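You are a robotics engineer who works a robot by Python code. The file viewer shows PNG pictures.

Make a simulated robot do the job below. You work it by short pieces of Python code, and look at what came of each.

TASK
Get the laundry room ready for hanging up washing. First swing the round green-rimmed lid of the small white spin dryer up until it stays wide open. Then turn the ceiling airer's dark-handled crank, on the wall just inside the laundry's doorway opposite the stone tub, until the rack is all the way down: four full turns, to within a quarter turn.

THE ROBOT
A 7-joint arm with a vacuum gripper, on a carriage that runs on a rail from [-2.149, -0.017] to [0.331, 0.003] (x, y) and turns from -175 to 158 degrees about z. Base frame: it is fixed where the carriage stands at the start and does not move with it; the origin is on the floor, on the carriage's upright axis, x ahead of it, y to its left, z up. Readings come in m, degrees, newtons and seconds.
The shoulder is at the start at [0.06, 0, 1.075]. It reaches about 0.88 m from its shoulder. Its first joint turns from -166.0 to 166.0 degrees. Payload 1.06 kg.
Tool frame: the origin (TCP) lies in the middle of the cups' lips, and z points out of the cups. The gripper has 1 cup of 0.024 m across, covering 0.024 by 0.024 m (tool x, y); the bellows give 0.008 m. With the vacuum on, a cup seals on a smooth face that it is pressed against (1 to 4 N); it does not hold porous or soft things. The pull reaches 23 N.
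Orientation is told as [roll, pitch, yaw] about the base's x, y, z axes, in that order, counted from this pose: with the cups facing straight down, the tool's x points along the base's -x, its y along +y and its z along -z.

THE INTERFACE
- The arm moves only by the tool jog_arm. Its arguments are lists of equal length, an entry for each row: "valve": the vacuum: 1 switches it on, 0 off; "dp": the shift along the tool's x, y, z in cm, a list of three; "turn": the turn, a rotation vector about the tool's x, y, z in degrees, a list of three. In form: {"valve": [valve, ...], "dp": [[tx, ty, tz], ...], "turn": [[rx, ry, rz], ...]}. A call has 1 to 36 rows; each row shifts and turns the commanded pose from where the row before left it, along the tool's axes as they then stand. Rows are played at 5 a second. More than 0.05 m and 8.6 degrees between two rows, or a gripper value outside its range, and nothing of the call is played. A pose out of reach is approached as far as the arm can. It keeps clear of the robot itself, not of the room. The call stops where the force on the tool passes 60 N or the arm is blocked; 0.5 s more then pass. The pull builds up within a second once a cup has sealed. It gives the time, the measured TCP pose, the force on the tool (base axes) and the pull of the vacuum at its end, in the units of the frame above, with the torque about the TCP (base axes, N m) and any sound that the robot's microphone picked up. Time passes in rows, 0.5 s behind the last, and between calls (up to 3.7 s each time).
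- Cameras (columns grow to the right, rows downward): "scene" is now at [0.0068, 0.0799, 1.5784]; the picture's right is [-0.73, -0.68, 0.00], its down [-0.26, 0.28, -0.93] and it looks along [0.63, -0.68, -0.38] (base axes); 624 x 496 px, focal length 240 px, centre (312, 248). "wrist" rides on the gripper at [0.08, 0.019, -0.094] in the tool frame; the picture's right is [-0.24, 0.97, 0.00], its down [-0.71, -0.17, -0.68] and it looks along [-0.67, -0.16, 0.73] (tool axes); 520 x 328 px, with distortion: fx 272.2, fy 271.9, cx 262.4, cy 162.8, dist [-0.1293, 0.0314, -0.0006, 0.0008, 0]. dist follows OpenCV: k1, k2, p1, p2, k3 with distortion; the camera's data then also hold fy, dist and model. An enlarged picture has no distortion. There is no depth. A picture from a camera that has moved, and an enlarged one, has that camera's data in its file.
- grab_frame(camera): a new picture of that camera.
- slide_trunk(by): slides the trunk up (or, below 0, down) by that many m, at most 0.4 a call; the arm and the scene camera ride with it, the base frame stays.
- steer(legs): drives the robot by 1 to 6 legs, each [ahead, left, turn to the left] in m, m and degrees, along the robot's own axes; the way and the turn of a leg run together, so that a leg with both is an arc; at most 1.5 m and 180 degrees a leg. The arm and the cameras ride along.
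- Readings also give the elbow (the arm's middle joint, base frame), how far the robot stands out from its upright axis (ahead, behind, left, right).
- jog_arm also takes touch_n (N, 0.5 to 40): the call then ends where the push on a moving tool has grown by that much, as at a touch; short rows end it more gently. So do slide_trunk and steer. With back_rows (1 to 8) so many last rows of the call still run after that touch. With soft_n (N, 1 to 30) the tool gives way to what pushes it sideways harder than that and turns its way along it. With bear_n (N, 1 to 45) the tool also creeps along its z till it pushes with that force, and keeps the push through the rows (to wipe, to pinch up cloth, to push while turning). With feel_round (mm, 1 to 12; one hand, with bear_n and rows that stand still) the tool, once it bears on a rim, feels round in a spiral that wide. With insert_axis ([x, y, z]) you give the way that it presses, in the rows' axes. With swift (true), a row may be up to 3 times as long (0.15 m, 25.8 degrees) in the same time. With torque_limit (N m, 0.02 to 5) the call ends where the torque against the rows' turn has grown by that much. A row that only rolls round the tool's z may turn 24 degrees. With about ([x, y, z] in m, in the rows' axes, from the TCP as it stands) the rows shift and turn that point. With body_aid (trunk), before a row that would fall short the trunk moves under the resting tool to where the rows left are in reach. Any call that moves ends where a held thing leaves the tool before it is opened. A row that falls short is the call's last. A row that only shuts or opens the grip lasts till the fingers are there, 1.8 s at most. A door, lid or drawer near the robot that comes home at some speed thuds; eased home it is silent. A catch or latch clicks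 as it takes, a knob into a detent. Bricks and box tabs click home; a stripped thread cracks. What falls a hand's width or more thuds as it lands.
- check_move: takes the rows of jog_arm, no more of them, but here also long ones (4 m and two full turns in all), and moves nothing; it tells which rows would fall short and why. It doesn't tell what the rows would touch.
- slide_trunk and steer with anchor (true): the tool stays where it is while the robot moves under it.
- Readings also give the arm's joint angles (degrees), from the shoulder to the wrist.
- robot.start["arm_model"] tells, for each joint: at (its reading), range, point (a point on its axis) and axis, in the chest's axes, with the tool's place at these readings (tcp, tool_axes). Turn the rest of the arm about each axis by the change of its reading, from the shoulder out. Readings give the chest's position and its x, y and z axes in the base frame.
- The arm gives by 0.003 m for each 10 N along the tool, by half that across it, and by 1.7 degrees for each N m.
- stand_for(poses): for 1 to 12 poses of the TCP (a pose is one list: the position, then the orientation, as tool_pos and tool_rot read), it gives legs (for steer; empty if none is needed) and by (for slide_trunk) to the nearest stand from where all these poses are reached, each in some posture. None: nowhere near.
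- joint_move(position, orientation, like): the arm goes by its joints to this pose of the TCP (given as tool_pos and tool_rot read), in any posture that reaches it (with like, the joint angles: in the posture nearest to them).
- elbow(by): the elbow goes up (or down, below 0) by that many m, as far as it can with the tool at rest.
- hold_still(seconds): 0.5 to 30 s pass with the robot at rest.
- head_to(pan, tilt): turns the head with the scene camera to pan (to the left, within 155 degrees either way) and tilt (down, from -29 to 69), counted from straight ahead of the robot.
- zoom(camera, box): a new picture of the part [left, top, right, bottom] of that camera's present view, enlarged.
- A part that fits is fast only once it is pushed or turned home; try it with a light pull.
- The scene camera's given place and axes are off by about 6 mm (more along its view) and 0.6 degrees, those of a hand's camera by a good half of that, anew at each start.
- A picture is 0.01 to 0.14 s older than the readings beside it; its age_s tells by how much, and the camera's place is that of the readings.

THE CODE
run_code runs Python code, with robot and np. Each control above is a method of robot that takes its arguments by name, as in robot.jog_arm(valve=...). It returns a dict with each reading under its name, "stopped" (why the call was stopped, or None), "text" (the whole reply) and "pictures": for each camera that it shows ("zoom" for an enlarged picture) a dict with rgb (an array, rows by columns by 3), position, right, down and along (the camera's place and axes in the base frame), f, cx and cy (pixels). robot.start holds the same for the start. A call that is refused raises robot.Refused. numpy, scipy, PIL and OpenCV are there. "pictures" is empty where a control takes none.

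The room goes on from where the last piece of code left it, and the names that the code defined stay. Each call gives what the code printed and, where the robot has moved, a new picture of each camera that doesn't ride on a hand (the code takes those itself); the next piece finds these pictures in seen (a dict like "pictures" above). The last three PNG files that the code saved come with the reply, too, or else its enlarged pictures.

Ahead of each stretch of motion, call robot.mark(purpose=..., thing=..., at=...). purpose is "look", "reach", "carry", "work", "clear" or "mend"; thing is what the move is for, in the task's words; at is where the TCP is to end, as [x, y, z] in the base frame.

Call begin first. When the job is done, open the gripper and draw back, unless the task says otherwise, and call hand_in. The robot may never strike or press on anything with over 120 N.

Request:
begin()

```text
The code runs in /workdir/runs/start0.
time: 0.0
tool_pos: [0.316, 0.0015, 1.3897]
tool_rot: [0.0, -0.1, 0.1]
ft_force: [0.6, 0.6, 0.5]
wrist_torque: [-0.02, 0.0, -0.04]
pull: 0.0
joint angles: [-6.4, -13.8, -4.3, 78.5, -1.1, 115.2, 1.8]
elbow: [0.0165, -0.0085, 1.4063]
trunk travel left (down, up): [-0.482, 0.108]
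robot x, y, heading: [-0.0008, -0.0003, 0.2]
stands out: [0.542, 2.36, 0.226, 0.219]
chest position: [0.001, 0.0001, 1.0746]
chest axes: [[1.0, 0.0, 0.0], [0.0, 1.0, 0.0], [0.0, 0.0, 1.0]]
head pan, tilt: [-47.1, 22.0]
at 0 s; pictures: scene
```

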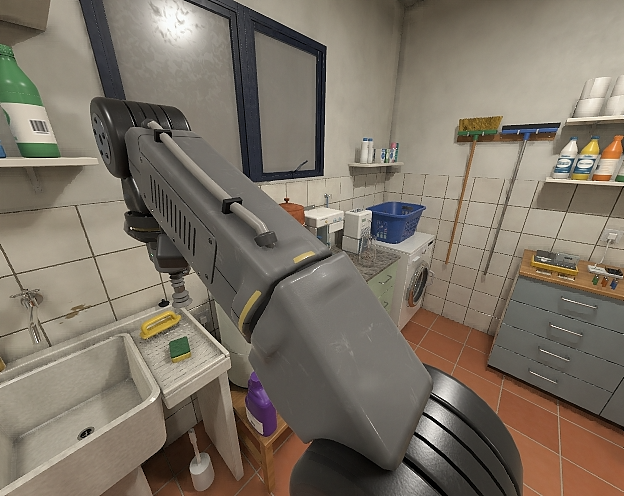

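```python
import json
for k,v in robot.start.items():
    if k!='pictures': print(k, v)
for k,v in robot.start['pictures'].items():
    print(k,{a:b for a,b in v.items() if a!='rgb'})
from PIL import Image
r=robot.grab_frame(camera='wrist')
print(r['text'])
Image.fromarray(r['pictures']['wrist']['rgb']).save('w.png')
print([m for m in dir(robot) if not m.startswith('_')])
```

```text
stopped None
text time: 0.0
tool_pos: [0.316, 0.0015, 1.3897]
tool_rot: [0.0, -0.1, 0.1]
ft_force: [0.6, 0.6, 0.5]
wrist_torque: [-0.02, 0.0, -0.04]
pull: 0.0
joint angles: [-6.4, -13.8, -4.3, 78.5, -1.1, 115.2, 1.8]
elbow: [0.0165, -0.0085, 1.4063]
trunk travel left (down, up): [-0.482, 0.108]
robot x, y, heading: [-0.0008, -0.0003, 0.2]
stands out: [0.542, 2.36, 0.226, 0.219]
chest position: [0.001, 0.0001, 1.0746]
chest axes: [[1.0, 0.0, 0.0], [0.0, 1.0, 0.0], [0.0, 0.0, 1.0]]
head pan, tilt: [-47.1, 22.0]
time 0.0
tool_pos [0.316, 0.0015, 1.3897]
tool_rot [0.0, -0.1, 0.1]
ft_force [0.6, 0.6, 0.5]
wrist_torque [-0.02, 0.0, -0.04]
pull 0.0
joint angles [-6.4, -13.8, -4.3, 78.5, -1.1, 115.2, 1.8]
elbow [0.0165, -0.0085, 1.4063]
trunk travel left (down, up) [-0.482, 0.108]
robot x, y, heading [-0.0008, -0.0003, 0.2]
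stands out [0.542, 2.36, 0.226, 0.219]
chest position [0.001, 0.0001, 1.0746]
chest axes [[1.0, 0.0, 0.0], [0.0, 1.0, 0.0], [0.0, 0.0, 1.0]]
head pan, tilt [-47.1, 22.0]
arm_model {'at': [-6.42, -13.8, -4.28, 78.54, -1.13, 115.16, 1.79], 'range': [[-164.0, 164.0], [-84.0, 118.0], [-147.0, 147.0], [2.0, 147.0], [-164.0, 164.0], [-115.0, 115.0], [-172.0, 172.0]], 'point': [[0.06, 0.0, -0.1637], [0.06, 0.0, 0.0], [0.0364, -0.0027, 0.0965], [0.0174, -0.0076, 0.3306], [0.1022, -0.0057, 0.4114], [0.316, 0.001, 0.5122], [0.3161, 0.001, 0.4422]], 'axis': [[0.0, 0.0, -1.0], [-0.1118, 0.9937, 0.0], [-0.2371, -0.0267, 0.9711], [-0.0395, 0.9991, 0.0178], [0.9043, 0.0282, 0.426], [-0.0312, 0.9995, 0.0], [0.0009, 0.0, -1.0]], 'slides': [False, False, False, False, False, False, False], 'tcp': [0.3162, 0.001, 0.3142], 'tool_axes': [[-1.0, 0.0001, -0.0009], [0.0001, 1.0, 0.0], [0.0009, 0.0, -1.0]]}
scene {'position': array([0.0068, 0.0799, 1.5784]), 'right': array([-0.733 , -0.6802,  0.    ]), 'down': array([-0.2552,  0.275 , -0.9269]), 'along': array([ 0.6305, -0.6794, -0.3752]), 'f': 240.4, 'cx': 312.0, 'cy': 248.0, 'age_s': 0.042}
wrist {'position': array([0.2366, 0.0201, 1.4841]), 'right': array([ 2.355e-01,  9.719e-01, -9.000e-04]), 'down': array([ 0.7066, -0.1706,  0.6868]), 'along': array([ 0.6673, -0.1624, -0.7269]), 'f': 272.2, 'cx': 262.4, 'cy': 162.8, 'fy': 271.9, 'dist': array([-0.1293,  0.0314, -0.0006,  0.0008,  0.    ]), 'model': 'radial', 'age_s': 0.035}
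taken
['Refused', 'start']
at 0 s; pictures: w.png
```

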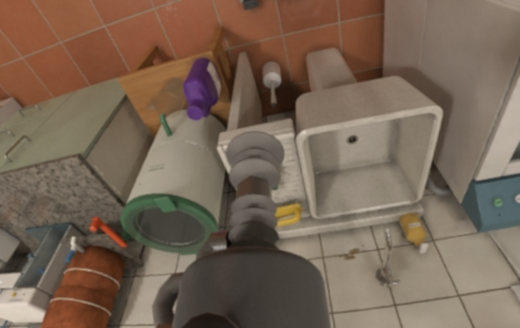

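```python
def save(p,name,scale=1):
    im=Image.fromarray(p['rgb'])
    if scale!=1: im=im.resize((int(im.width*scale),int(im.height*scale)),Image.LANCZOS)
    im.save(name)
def cam(p): return {a:(np.round(b,4).tolist() if isinstance(b,np.ndarray) else b) for a,b in p.items() if a!='rgb'}
W0=r['pictures']['wrist']
z=robot.zoom(camera='wrist',box=[100,160,250,280]); Z0=z['pictures']['zoom']; print(cam(Z0), Z0['rgb'].shape)
save(Z0,'z0.png')
robot.mark(purpose='look',thing='crank of the ceiling airer',at=[0.316,0.0015,1.39])
r=robot.head_to(pan=150,tilt=10)
print(r['text'])
S1=robot.grab_frame(camera='scene')['pictures']['scene']; print(cam(S1))
save(S1,'s1.png',2)
```

```text
{'position': [0.2366, 0.0201, 1.4841], 'right': [0.2355, 0.9719, -0.0009], 'down': [0.7066, -0.1706, 0.6868], 'along': [0.6673, -0.1624, -0.7269], 'f': 690.0, 'cx': 497.4, 'cy': 7.0, 'age_s': 0.035} (327, 520, 3)
time: 3.3
tool_pos: [0.316, 0.0015, 1.3897]
tool_rot: [0.0, -0.1, 0.1]
ft_force: [-0.1, 0.9, 0.7]
wrist_torque: [-0.02, -0.01, -0.04]
pull: 0.1
joint angles: [-6.4, -13.8, -4.3, 78.5, -1.1, 115.2, 1.8]
elbow: [0.0165, -0.0085, 1.4063]
trunk travel left (down, up): [-0.482, 0.108]
robot x, y, heading: [-0.0008, -0.0003, 0.2]
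stands out: [0.542, 2.36, 0.241, 0.218]
chest position: [0.001, 0.0001, 1.0746]
chest axes: [[1.0, 0.0, 0.0], [0.0, 1.0, 0.0], [0.0, 0.0, 1.0]]
head pan, tilt: [150.1, 10.0]
{'position': [-0.1456, 0.2011, 1.5991], 'right': [0.4989, 0.8667, 0.0], 'down': [0.1511, -0.087, -0.9847], 'along': [-0.8534, 0.4912, -0.1744], 'f': 240.4, 'cx': 312.0, 'cy': 248.0, 'age_s': 0.035}
at 3 s; pictures: scene, z0.png, s1.png
```

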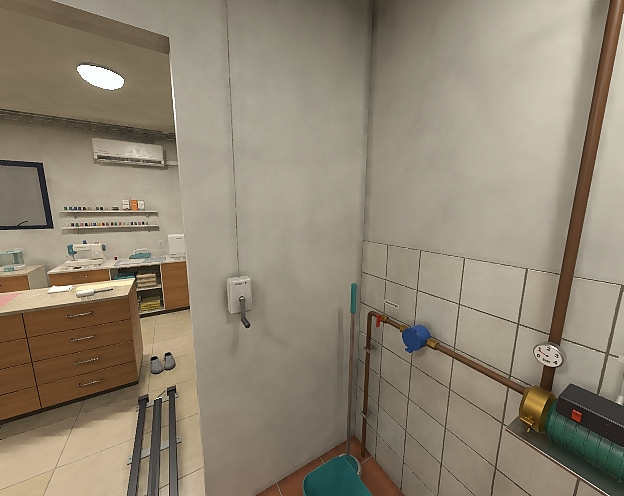

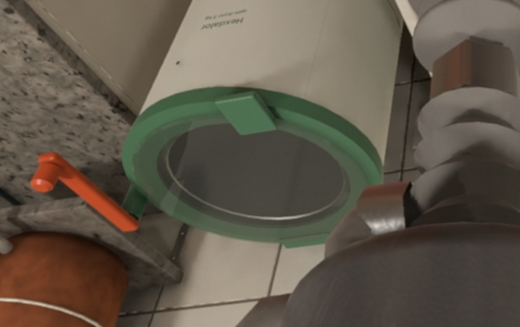

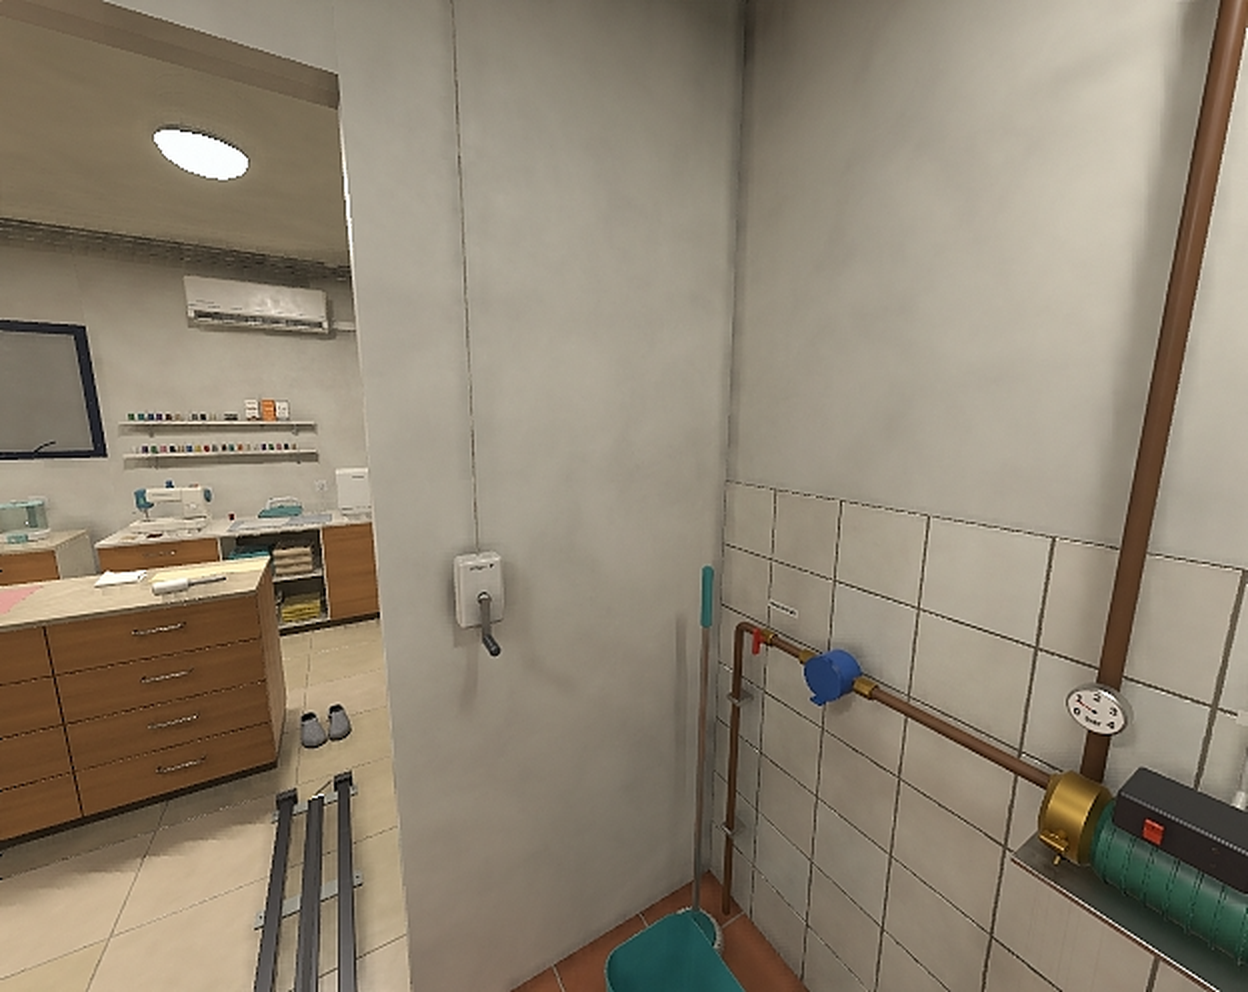

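```python
z=robot.zoom(camera='scene',box=[200,265,290,337]); Z1=z['pictures']['zoom']; print(cam(Z1), Z1['rgb'].shape)
save(Z1,'z1.png',2)
z=robot.zoom(camera='scene',box=[190,390,400,496]); Z1b=z['pictures']['zoom']; print(cam(Z1b), Z1b['rgb'].shape)
save(Z1b,'z1b.png',2)
S0=robot.start['pictures']['scene']
save(S0,'s0.png',2)
```

```text
{'position': [-0.1456, 0.2011, 1.5991], 'right': [0.4989, 0.8667, 0.0], 'down': [0.1511, -0.087, -0.9847], 'along': [-0.8534, 0.4912, -0.1744], 'f': 1656.3, 'cx': 773.6, 'cy': -117.1, 'age_s': 0.035} (496, 624, 3)
{'position': [-0.1456, 0.2011, 1.5991], 'right': [0.4989, 0.8667, 0.0], 'down': [0.1511, -0.087, -0.9847], 'along': [-0.8534, 0.4912, -0.1744], 'f': 714.4, 'cx': 362.5, 'cy': -240.9, 'age_s': 0.035} (496, 624, 3)
at 3 s; pictures: z1.png, z1b.png, s0.png
```

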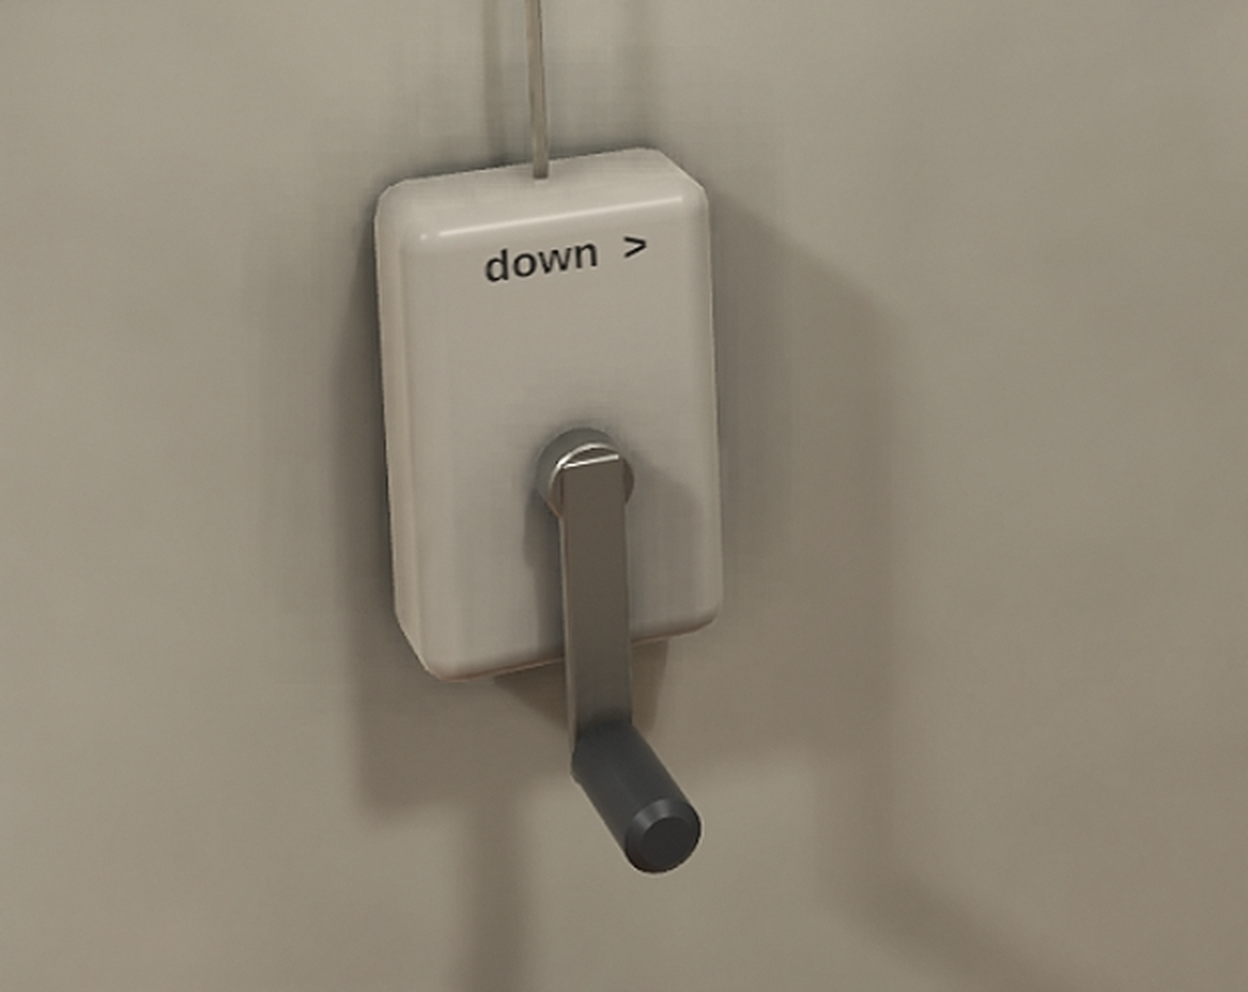

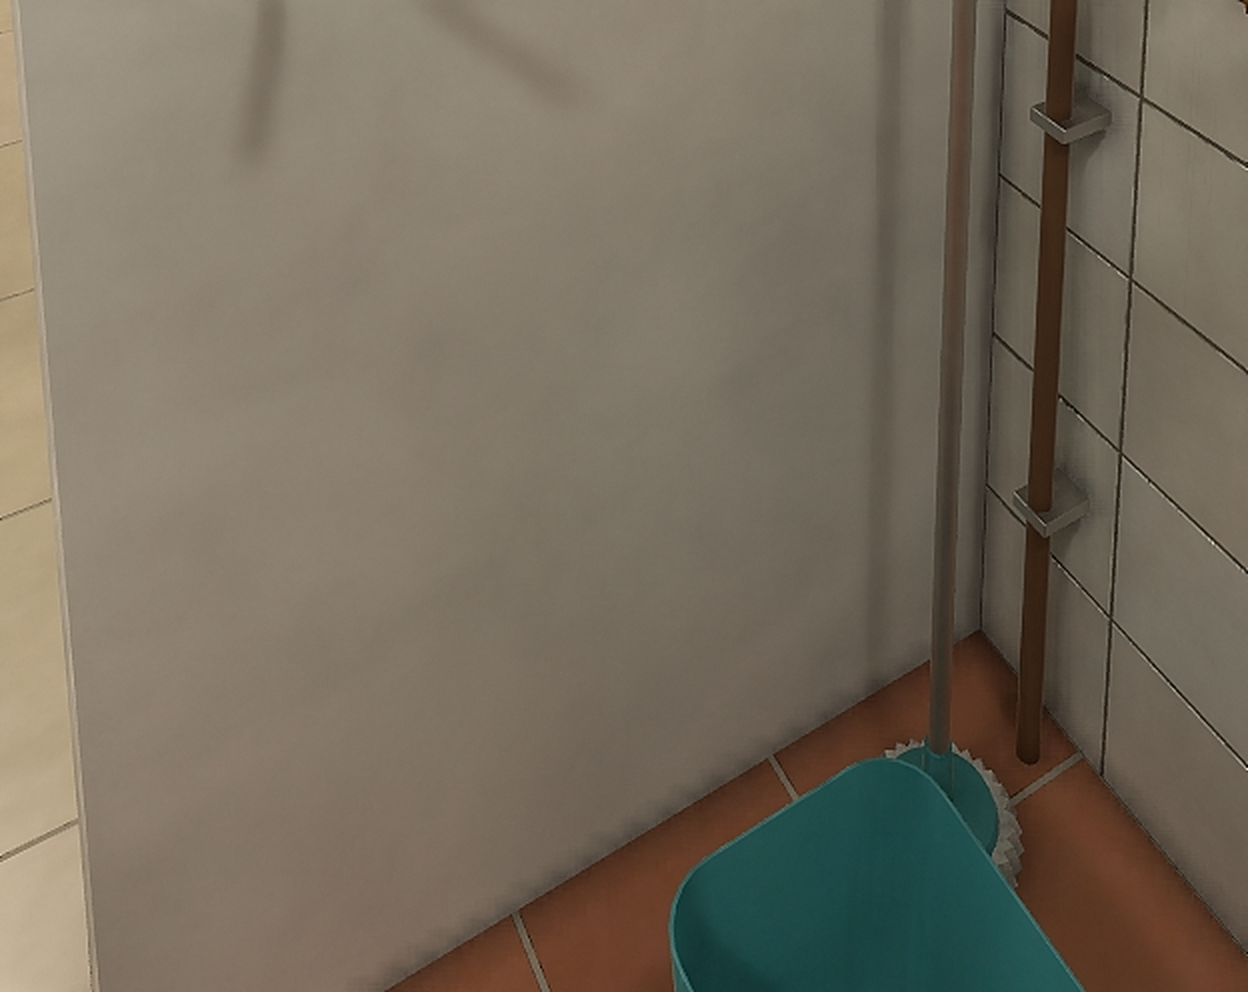

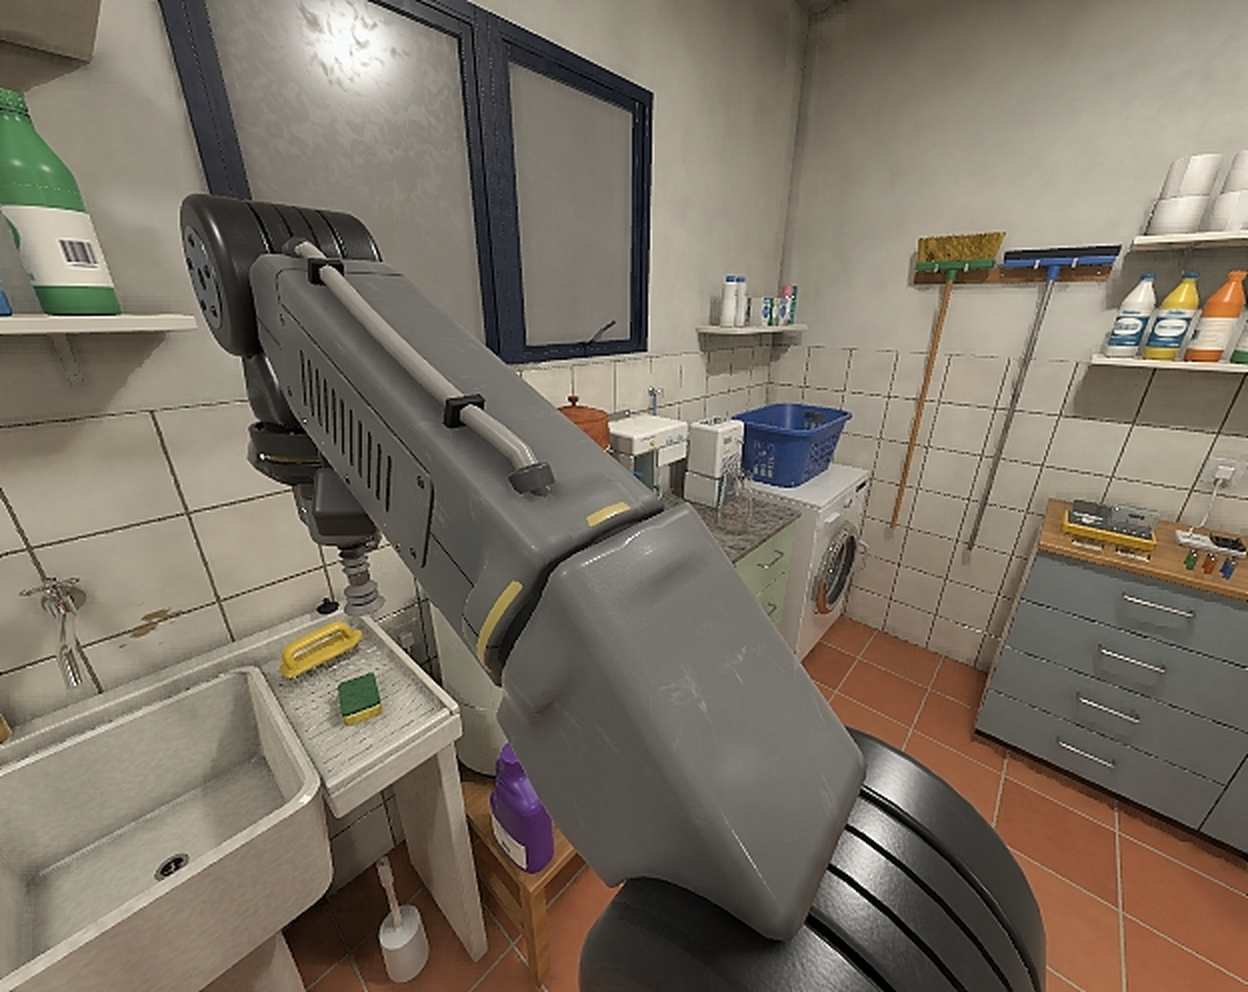

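```python
import cv2
from scipy.spatial.transform import Rotation as Rot
np.set_printoptions(precision=4,suppress=True,linewidth=150)
def ray(p,u,v,s=1):
    u=u/s; v=v/s
    if 'dist' in p and p['dist'] is not None:
        K=np.array([[p['f'],0,p['cx']],[0,p.get('fy',p['f']),p['cy']],[0,0,1]])
        x,y=cv2.undistortPointsIter(np.array([[[u,v]]],float),K,np.array(p['dist']),None,None,(3,50,1e-9))[0,0]
    else:
        x=(u-p['cx'])/p['f']; y=(v-p['cy'])/p['f']
    d=np.array(p['along'])+x*np.array(p['right'])+y*np.array(p['down'])
    return np.array(p['position']),d/np.linalg.norm(d)
def hit(p,u,v,ax,val,s=1):
    o,d=ray(p,u,v,s); return o+d*(val-o[ax])/d[ax]
def proj(p,X,s=1):
    X=np.atleast_2d(X)-p['position']
    c=np.stack([X@p['right'],X@p['down'],X@p['along']],1)
    if 'dist' in p and p['dist'] is not None:
        K=np.array([[p['f'],0,p['cx']],[0,p.get('fy',p['f']),p['cy']],[0,0,1]])
        uv=cv2.projectPoints(c,np.zeros(3),np.zeros(3),K,np.array(p['dist']))[0][:,0]
    else:
        uv=c[:,:2]/c[:,2:]*p['f']+[p['cx'],p['cy']]
    return uv*s
def tri(*rays):
    A=np.zeros((3,3));b=np.zeros(3)
    for o,d in rays:
        M=np.eye(3)-np.outer(d,d);A+=M;b+=M@o
    X=np.linalg.solve(A,b)
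    return X,[float(np.linalg.norm(np.cross(X-o,d))) for o,d in rays]
for uv in [(982,630),(772,755),(515,912),(388,990),(1083,752),(1247,925)]:
    print(uv,hit(Z1b,*uv,2,0,2))
print('box back top corners')
xw=hit(Z1b,515,912,2,0,2)[0]
for uv in [(385,185),(655,148),(398,620)]:
    print(hit(Z1,*uv,0,xw,2))
for dx in [0.1,0.12,0.14,0.16]:
    print(dx,hit(Z1,668,840,0,xw+dx,2))
print('door edge',hit(S1,375,560,0,xw,2))
for zz in [0.85,0.9,0.95,1.0,1.05]:
    print(zz,[hit(Z0,*uv,2,zz) for uv in [(245,112),(257,170),(305,243),(124,160),(383,180)]])
```

```text
(982, 630) [-1.244   1.1861  0.    ]
(772, 755) [-1.2454  0.8932 -0.    ]
(515, 912) [-1.2436  0.5941  0.    ]
(388, 990) [-1.2425  0.4663  0.    ]
(1083, 752) [-1.0787  1.1893  0.    ]
(1247, 925) [-0.8758  1.2106 -0.    ]
box back top corners
[-1.2436  0.3927  1.2738]
[-1.2436  0.4814  1.2732]
[-1.2436  0.388   1.1229]
0.1 [-1.1436  0.4493  1.0731]
0.12 [-1.1236  0.4443  1.0837]
0.14 [-1.1036  0.4393  1.0942]
0.16 [-1.0836  0.4344  1.1048]
door edge [-1.2436  0.232   1.2918]
0.85 [array([ 0.9386, -0.5343,  0.85  ]), array([ 1.0817, -0.5881,  0.85  ]), array([ 1.324, -0.614,  0.85 ]), array([ 1.0059, -0.7819,  0.85  ]), array([ 1.1575, -0.3988,  0.85  ])]
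0.9 [array([ 0.8833, -0.4906,  0.9   ]), array([ 1.0151, -0.5402,  0.9   ]), array([ 1.2383, -0.564 ,  0.9   ]), array([ 0.9452, -0.7187,  0.9   ]), array([ 1.0849, -0.3657,  0.9   ])]
0.95 [array([ 0.8279, -0.4469,  0.95  ]), array([ 0.9485, -0.4922,  0.95  ]), array([ 1.1525, -0.514 ,  0.95  ]), array([ 0.8846, -0.6555,  0.95  ]), array([ 1.0123, -0.3327,  0.95  ])]
1.0 [array([ 0.7725, -0.4032,  1.    ]), array([ 0.8818, -0.4442,  1.    ]), array([ 1.0668, -0.464 ,  1.    ]), array([ 0.8239, -0.5922,  1.    ]), array([ 0.9397, -0.2997,  1.    ])]
1.05 [array([ 0.7172, -0.3594,  1.05  ]), array([ 0.8152, -0.3963,  1.05  ]), array([ 0.9811, -0.414 ,  1.05  ]), array([ 0.7633, -0.529 ,  1.05  ]), array([ 0.8671, -0.2666,  1.05  ])]
at 3 s; pictures: none, as the robot has not moved
```

```python
save(W0,'w0.png',2.5)
z=robot.zoom(camera='wrist',box=[90,10,290,150]); Z2=z['pictures']['zoom']; save(Z2,'z2.png',2)
z=robot.zoom(camera='wrist',box=[115,185,225,255]); Z3=z['pictures']['zoom']; save(Z3,'z3.png',2); print(cam(Z3))
```

```text
{'position': [0.2366, 0.0201, 1.4841], 'right': [0.2355, 0.9719, -0.0009], 'down': [0.7066, -0.1705, 0.6868], 'along': [0.6673, -0.1623, -0.7269], 'f': 1183.2, 'cx': 680.3, 'cy': -97.2, 'age_s': 0.028}
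at 3 s; pictures: w0.png, z2.png, z3.png
```

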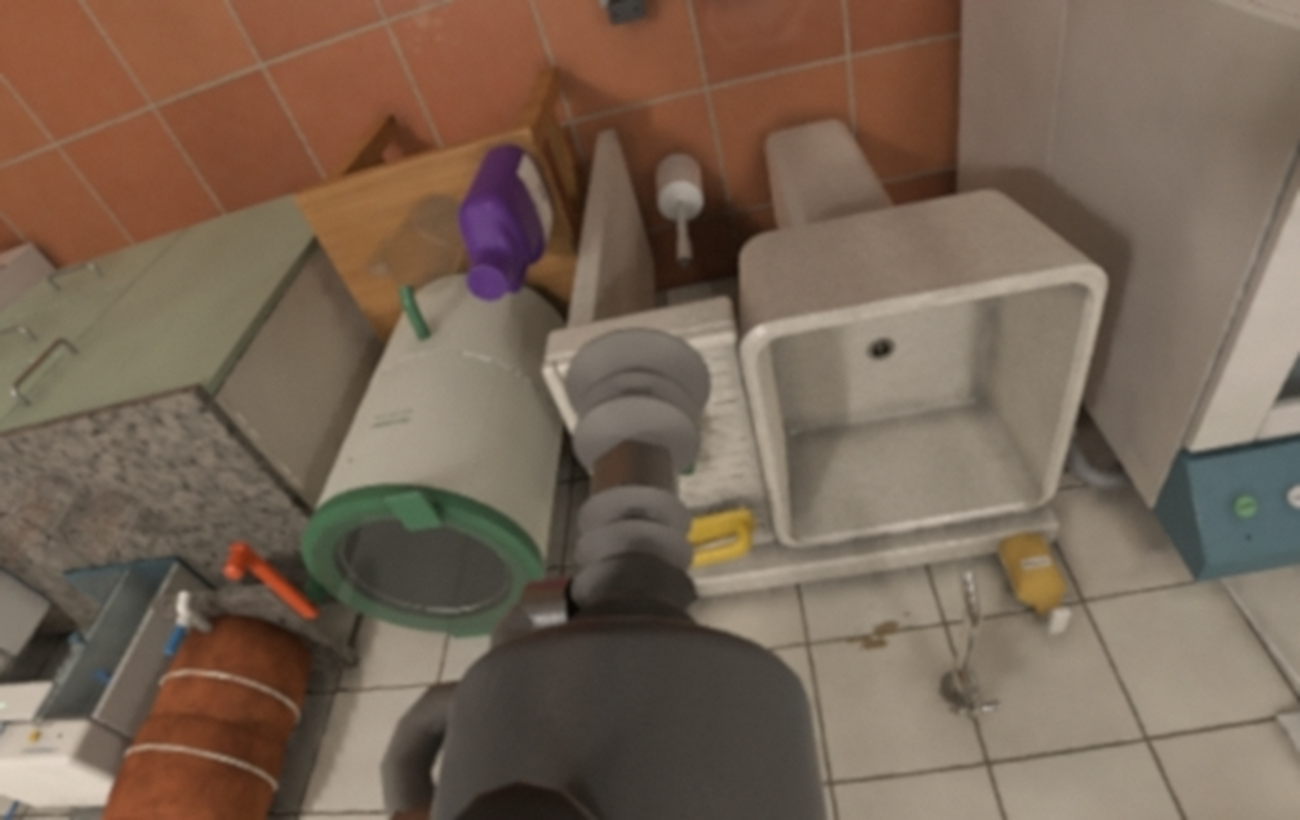

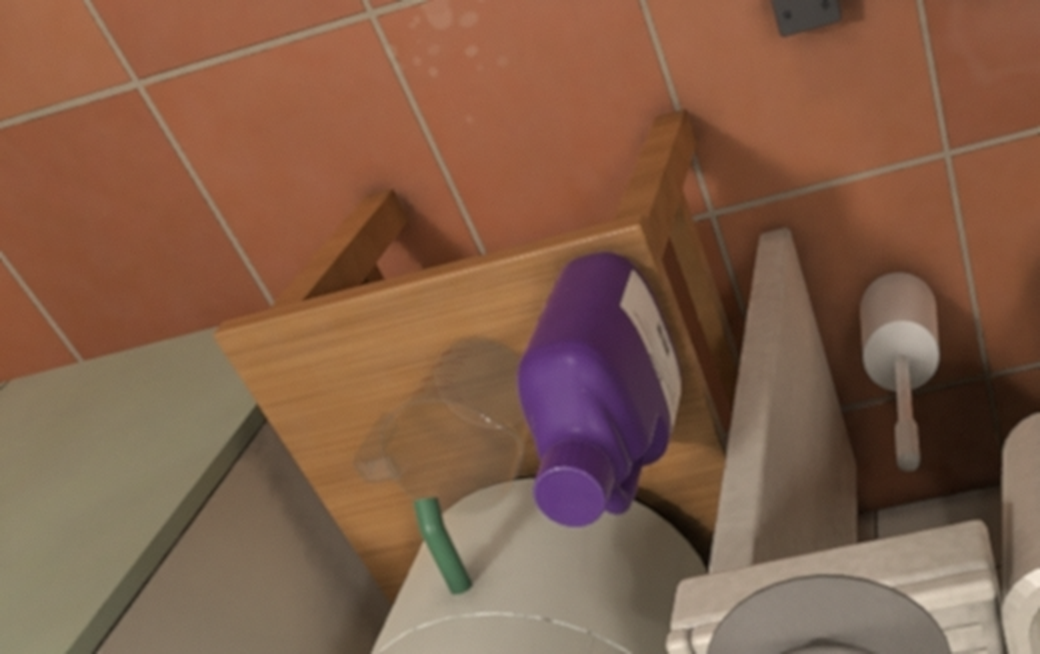

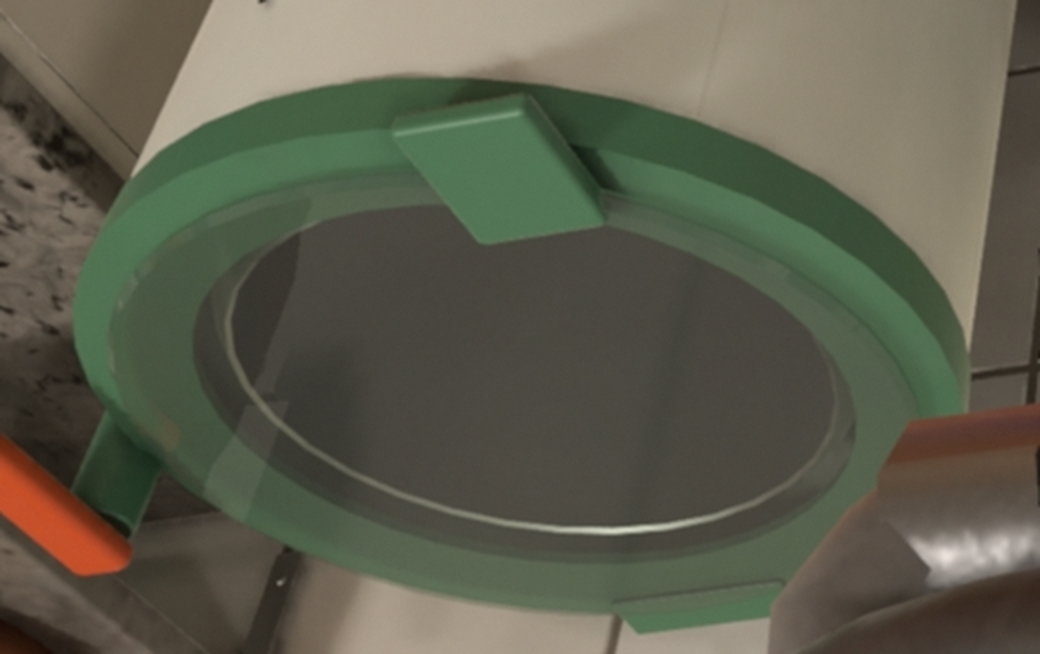

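```python
print('stool corner',tri(ray(Z2,640,222,2),ray(S0,528,892,2)))
print('stool foot',hit(Z2,685,110,2,0,2),hit(Z2,390,190,2,0,2))
print('drain',tri(ray(W0,880,348,2.5),ray(S0,171,866,2)))
print('tap base',tri(ray(W0,960,690,2.5),ray(S0,68,600,2)))
print('tub leg foot',tri(ray(Z2,762,235,2),ray(S0,487,950,2)))
print('board corner',tri(ray(W0,545,368,2.5),ray(S0,458,706,2)))
print('wall floor',hit(Z2,940,500,2,0,2))
print(robot.stand_for(poses=[[0.8,-0.43,1.0,0,0,0],[0.9,-0.43,1.2,0,-50,0],[1.05,-0.43,1.25,0,-95,0]]))
```

```text
stool corner (array([ 0.5572, -0.2405,  0.4746]), [0.012518456765313614, 0.012518456765313551])
stool foot [ 0.598  -0.2825  0.    ] [ 0.5986 -0.6703  0.    ]
drain (array([1.0124, 0.2277, 0.5981]), [0.009052001400044259, 0.009052001400044401])
tap base (array([1.2473, 0.2243, 1.0818]), [0.004938312935446521, 0.004938312935446784])
tub leg foot (array([ 0.7565, -0.2187,  0.0122]), [0.015445288032953402, 0.015445288032953352])
board corner (array([ 0.6926, -0.2149,  0.8878]), [0.007022316235480852, 0.007022316235480997])
wall floor [ 1.2049 -0.0905  0.    ]
{'stopped': None, 'text': 'legs: [[0.3285, 0.0026, 0.0], [0.0, 0.0, -15.0]]\nby: 0.1', 'legs': [[0.3285, 0.0026, 0.0], [0.0, 0.0, -15.0]], 'by': 0.1, 'pictures': {}}
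at 3 s; pictures: scene
```

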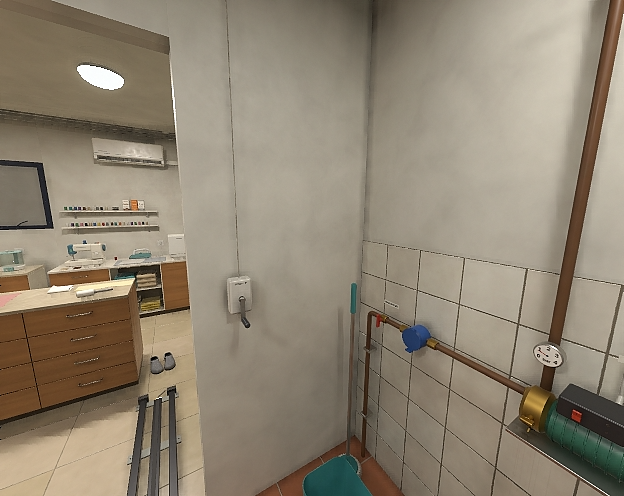

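```python
robot.mark(purpose='reach',thing='lid of the spin dryer',at=[0.585,-0.18,1.39])
r=robot.steer(legs=[[0.3285,0.0026,0.0],[0,0,-35]])
print(r['text'])
robot.mark(purpose='look',thing='lid of the spin dryer',at=r['tool_pos'])
r=robot.head_to(pan=-10,tilt=32)
print(r['text'])
S2=robot.grab_frame(camera='scene')['pictures']['scene']; print(cam(S2))
W2=robot.grab_frame(camera='wrist')['pictures']['wrist']; print(cam(W2))
save(S2,'s2.png',2); save(W2,'w2.png',2)
```

```text
time: 7.1
tool_pos: [0.5833, -0.1768, 1.3892]
tool_rot: [0.1, 0.0, -34.8]
ft_force: [-0.2, 0.1, 0.1]
wrist_torque: [0.0, -0.02, 0.0]
pull: 0.1
joint angles: [-6.4, -13.8, -4.3, 78.5, -1.1, 115.2, 1.8]
elbow: [0.3323, -0.0119, 1.4063]
trunk travel left (down, up): [-0.482, 0.108]
robot x, y, heading: [0.3256, 0.0021, -34.8]
stands out: [0.357, 2.261, 0.241, 1.649]
chest position: [0.3238, 0.0019, 1.0741]
chest axes: [[0.8209, -0.571, 0.0], [0.571, 0.8209, 0.0], [0.0, 0.0001, 1.0]]
head pan, tilt: [150.1, 10.0]
time: 10.0
tool_pos: [0.5833, -0.1769, 1.3891]
tool_rot: [0.1, 0.0, -34.8]
ft_force: [0.4, -0.1, -0.6]
wrist_torque: [0.02, -0.02, -0.01]
pull: 0.2
joint angles: [-6.4, -13.8, -4.3, 78.5, -1.1, 115.2, 1.8]
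elbow: [0.3323, -0.0119, 1.4063]
trunk travel left (down, up): [-0.482, 0.108]
robot x, y, heading: [0.3256, 0.0021, -34.8]
stands out: [0.357, 2.26, 0.225, 1.649]
chest position: [0.3238, 0.0018, 1.0741]
chest axes: [[0.8208, -0.5712, 0.0], [0.5712, 0.8208, 0.0], [0.0, 0.0, 1.0]]
head pan, tilt: [-10.0, 32.1]
{'position': [0.4286, 0.0949, 1.5615], 'right': [-0.7055, -0.7087, 0.0], 'down': [-0.3762, 0.3746, -0.8474], 'along': [0.6006, -0.5979, -0.5309], 'f': 240.4, 'cx': 312.0, 'cy': 248.0, 'age_s': 0.051}
{'position': [0.5298, -0.1154, 1.4836], 'right': [0.7479, 0.6639, 0.0014], 'down': [0.4821, -0.5445, 0.6864], 'along': [0.4564, -0.5127, -0.7273], 'f': 272.2, 'cx': 262.4, 'cy': 162.8, 'fy': 271.9, 'dist': [-0.1293, 0.0314, -0.0006, 0.0008, 0.0], 'model': 'radial', 'age_s': 0.044}
at 10 s; pictures: scene, s2.png, w2.png
```

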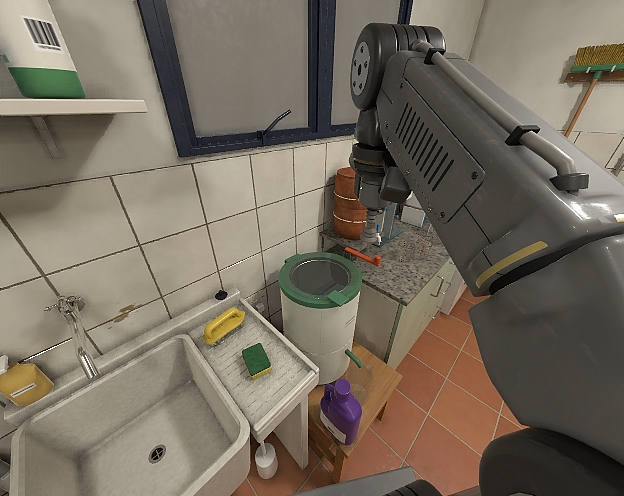

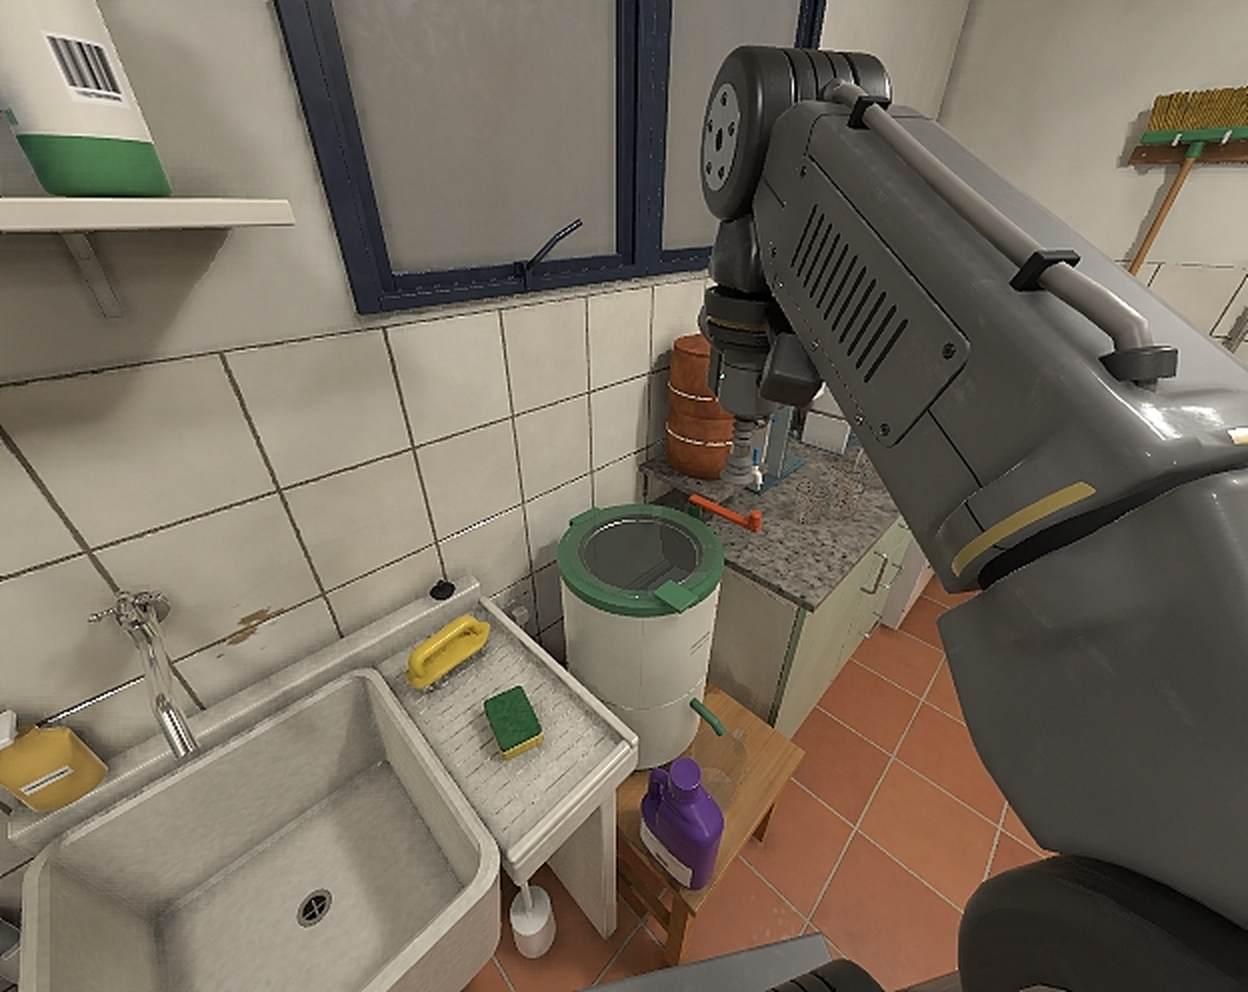

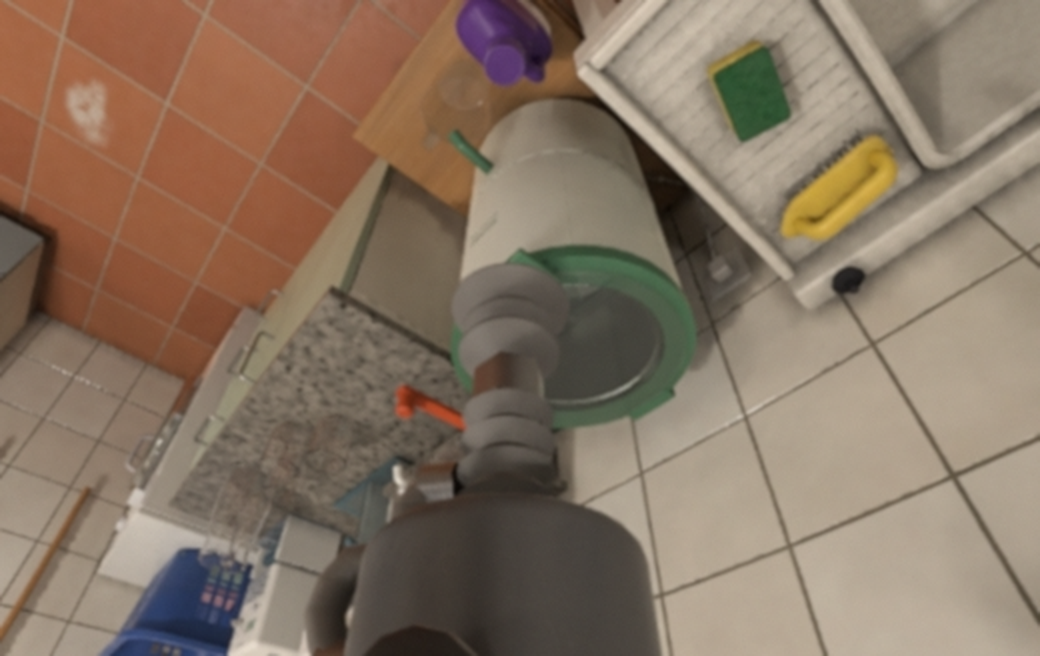

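```python
def zoom(c,box,name=None,s=2):
    p=robot.zoom(camera=c,box=[int(round(b)) for b in box])['pictures']['zoom']
    if name: save(p,name,s)
    return p
Z4=zoom('scene',[275,235,385,322],'z4.png')
Z5=zoom('wrist',[190,115,360,222],'z5.png')
Z6=zoom('scene',[335,130,435,255],'z6.png')
```

```text
at 10 s; pictures: z4.png, z5.png, z6.png
```

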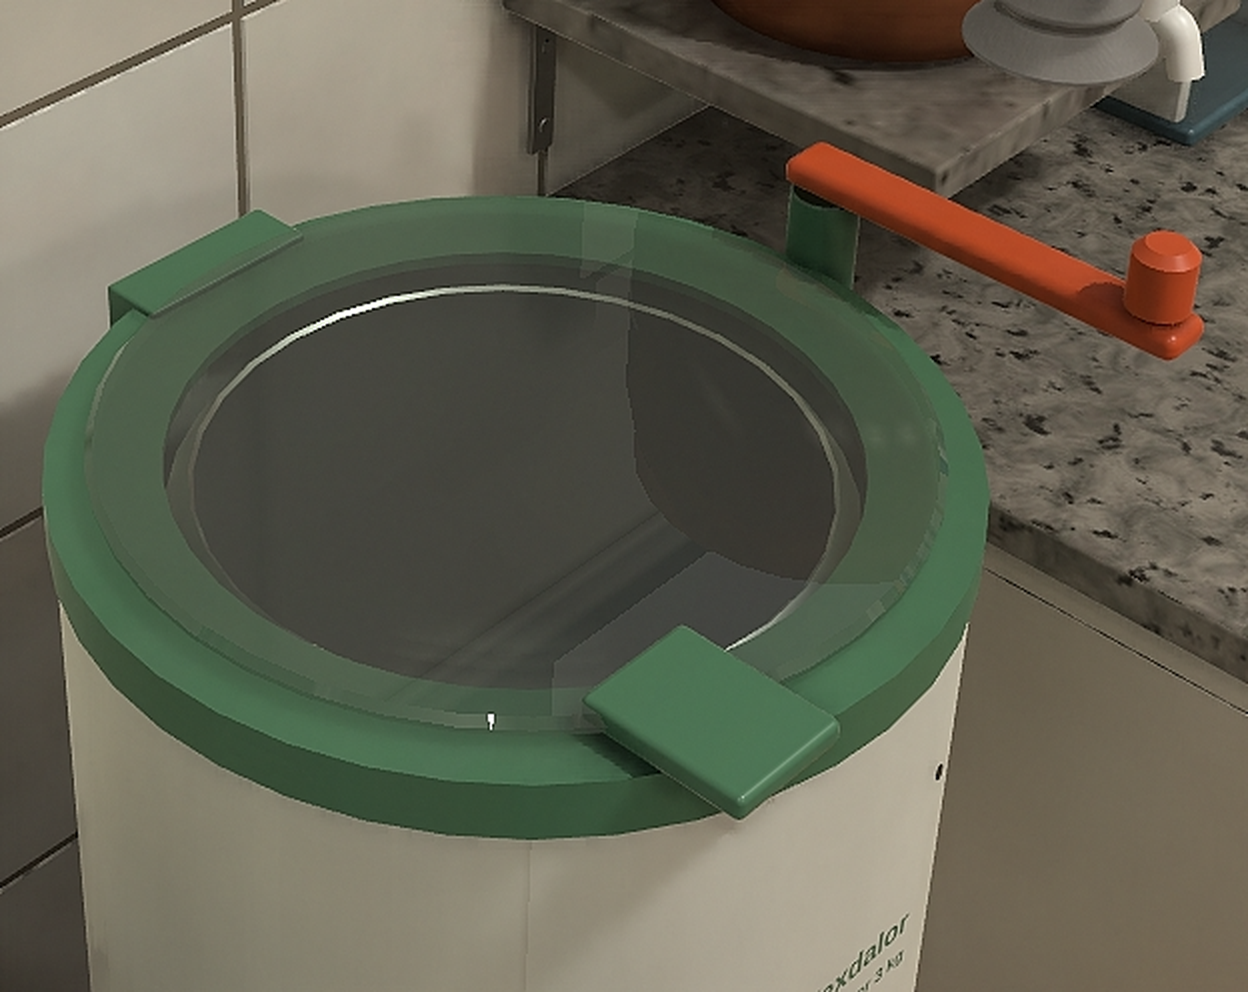

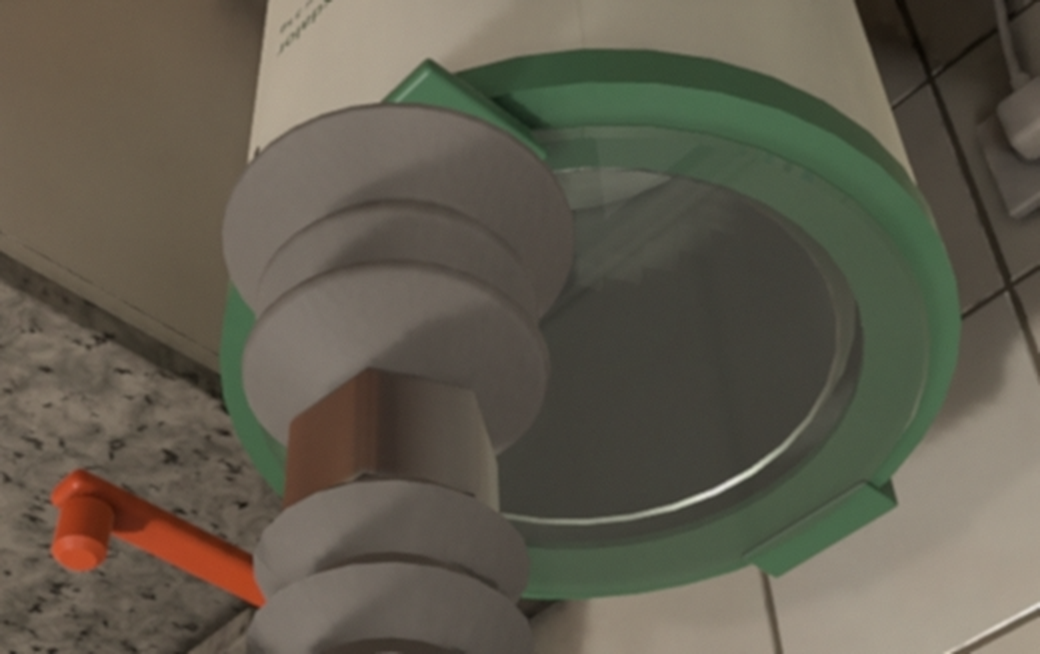

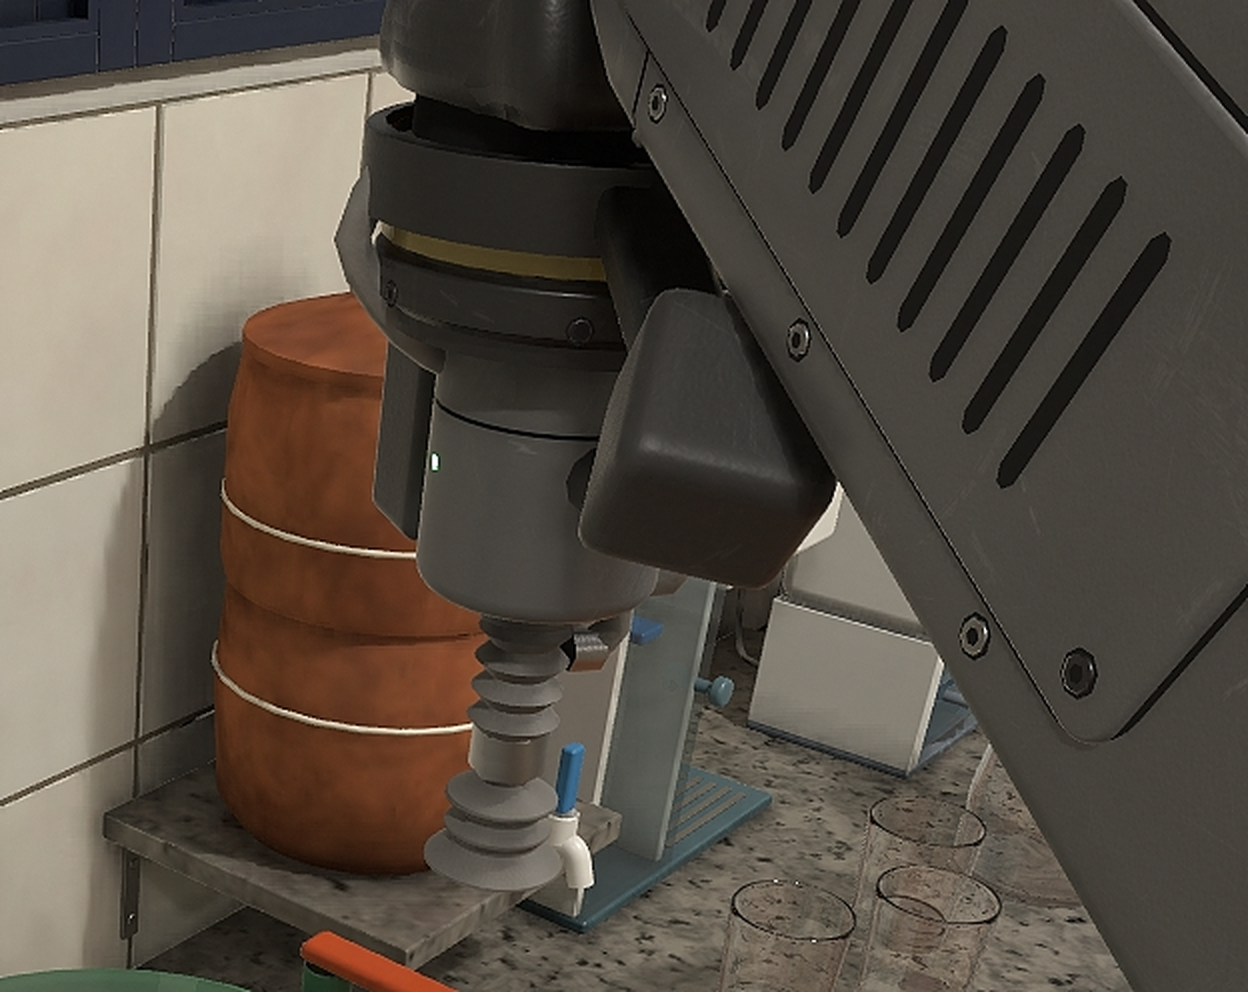

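```python
F={'tab_fl':[(Z3,524,110),(Z4,742,800),(Z5,430,72)],
'tab_fr':[(Z3,397,133),(Z4,836,722)],
'tab_bl':[(Z3,604,222),(Z4,586,697),(Z5,546,157)],
'tab_br':[(Z3,482,243),(Z4,682,625)],
'h_br':[(Z3,637,633),(Z4,256,209),(Z5,775,576)],
'h_bl':[(Z4,108,288),(Z5,897,504)],
'h_fl':[(Z3,782,580),(Z4,150,315),(Z5,868,482)],
'h_fr':[(Z3,612,603),(Z4,302,237),(Z5,743,556)],
'knob':[(Z4,1166,245),(Z5,80,555),(Z0,84,368)]}
for k,v in F.items():
    X,e=tri(*[ray(p,u,w,2) for p,u,w in v]); print(k,X,np.round(e,4))
    if len(v)==3:
        for i,j in [(0,1),(0,2),(1,2)]:
            X,e=tri(ray(*v[i],2),ray(*v[j],2)); print('    ',i,j,X,np.round(e[0],4))
print('tcp in Z6',proj(Z6,np.array(r['tool_pos']),2),'in Z5',proj(Z5,np.array(r['tool_pos']),2))
```

```text
tab_fl [ 0.7725 -0.3918  0.9727] [0.0085 0.0088 0.002 ]
     0 1 [ 0.7785 -0.3968  0.9667] 0.0085
     0 2 [ 0.7625 -0.3873  0.9872] 0.0032
     1 2 [ 0.79   -0.4104  0.9371] 0.0029
tab_fr [ 0.779  -0.444   0.9668] [0.0092 0.0092]
tab_bl [ 0.8344 -0.3919  0.9733] [0.0094 0.0095 0.002 ]
     0 1 [ 0.8406 -0.3964  0.9679] 0.0093
     0 2 [ 0.8209 -0.3861  0.9905] 0.0035
     1 2 [ 0.8603 -0.415   0.9302] 0.0024
tab_br [ 0.8409 -0.4436  0.9683] [0.0099 0.0099]
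h_br [ 1.13   -0.5213  0.9604] [0.012  0.0125 0.0019]
     0 1 [ 1.1324 -0.522   0.9595] 0.0122
     0 2 [ 1.0941 -0.5037  0.9891] 0.004
     1 2 [ 1.2118 -0.5796  0.8854] 0.0011
h_bl [ 1.1887 -0.4757  0.9051] [0.0016 0.0016]
h_fl [ 1.1043 -0.4413  0.9599] [0.0108 0.0107 0.0003]
     0 1 [ 1.1054 -0.4419  0.9593] 0.0108
     0 2 [ 1.0761 -0.4302  0.9838] 0.0041
     1 2 [ 1.1564 -0.4718  0.9096] 0.0017
h_fr [ 1.103  -0.5208  0.9603] [0.0115 0.0124 0.0013]
     0 1 [ 1.1024 -0.5195  0.961 ] 0.0119
     0 2 [ 1.0741 -0.5067  0.9852] 0.004
     1 2 [ 1.1803 -0.5783  0.8864] 0.0018
knob [ 0.8061 -0.6681  1.0261] [0.0123 0.0038 0.0098]
     0 1 [ 0.8514 -0.754   0.9538] 0.0066
     0 2 [ 0.8147 -0.6778  1.0185] 0.0108
     1 2 [ 0.7951 -0.6592  1.0396] 0.0034
tcp in Z6 [[503.7079 859.8342]] in Z5 [[429.0079 218.9   ]]
at 10 s; pictures: none, as the robot has not moved
```

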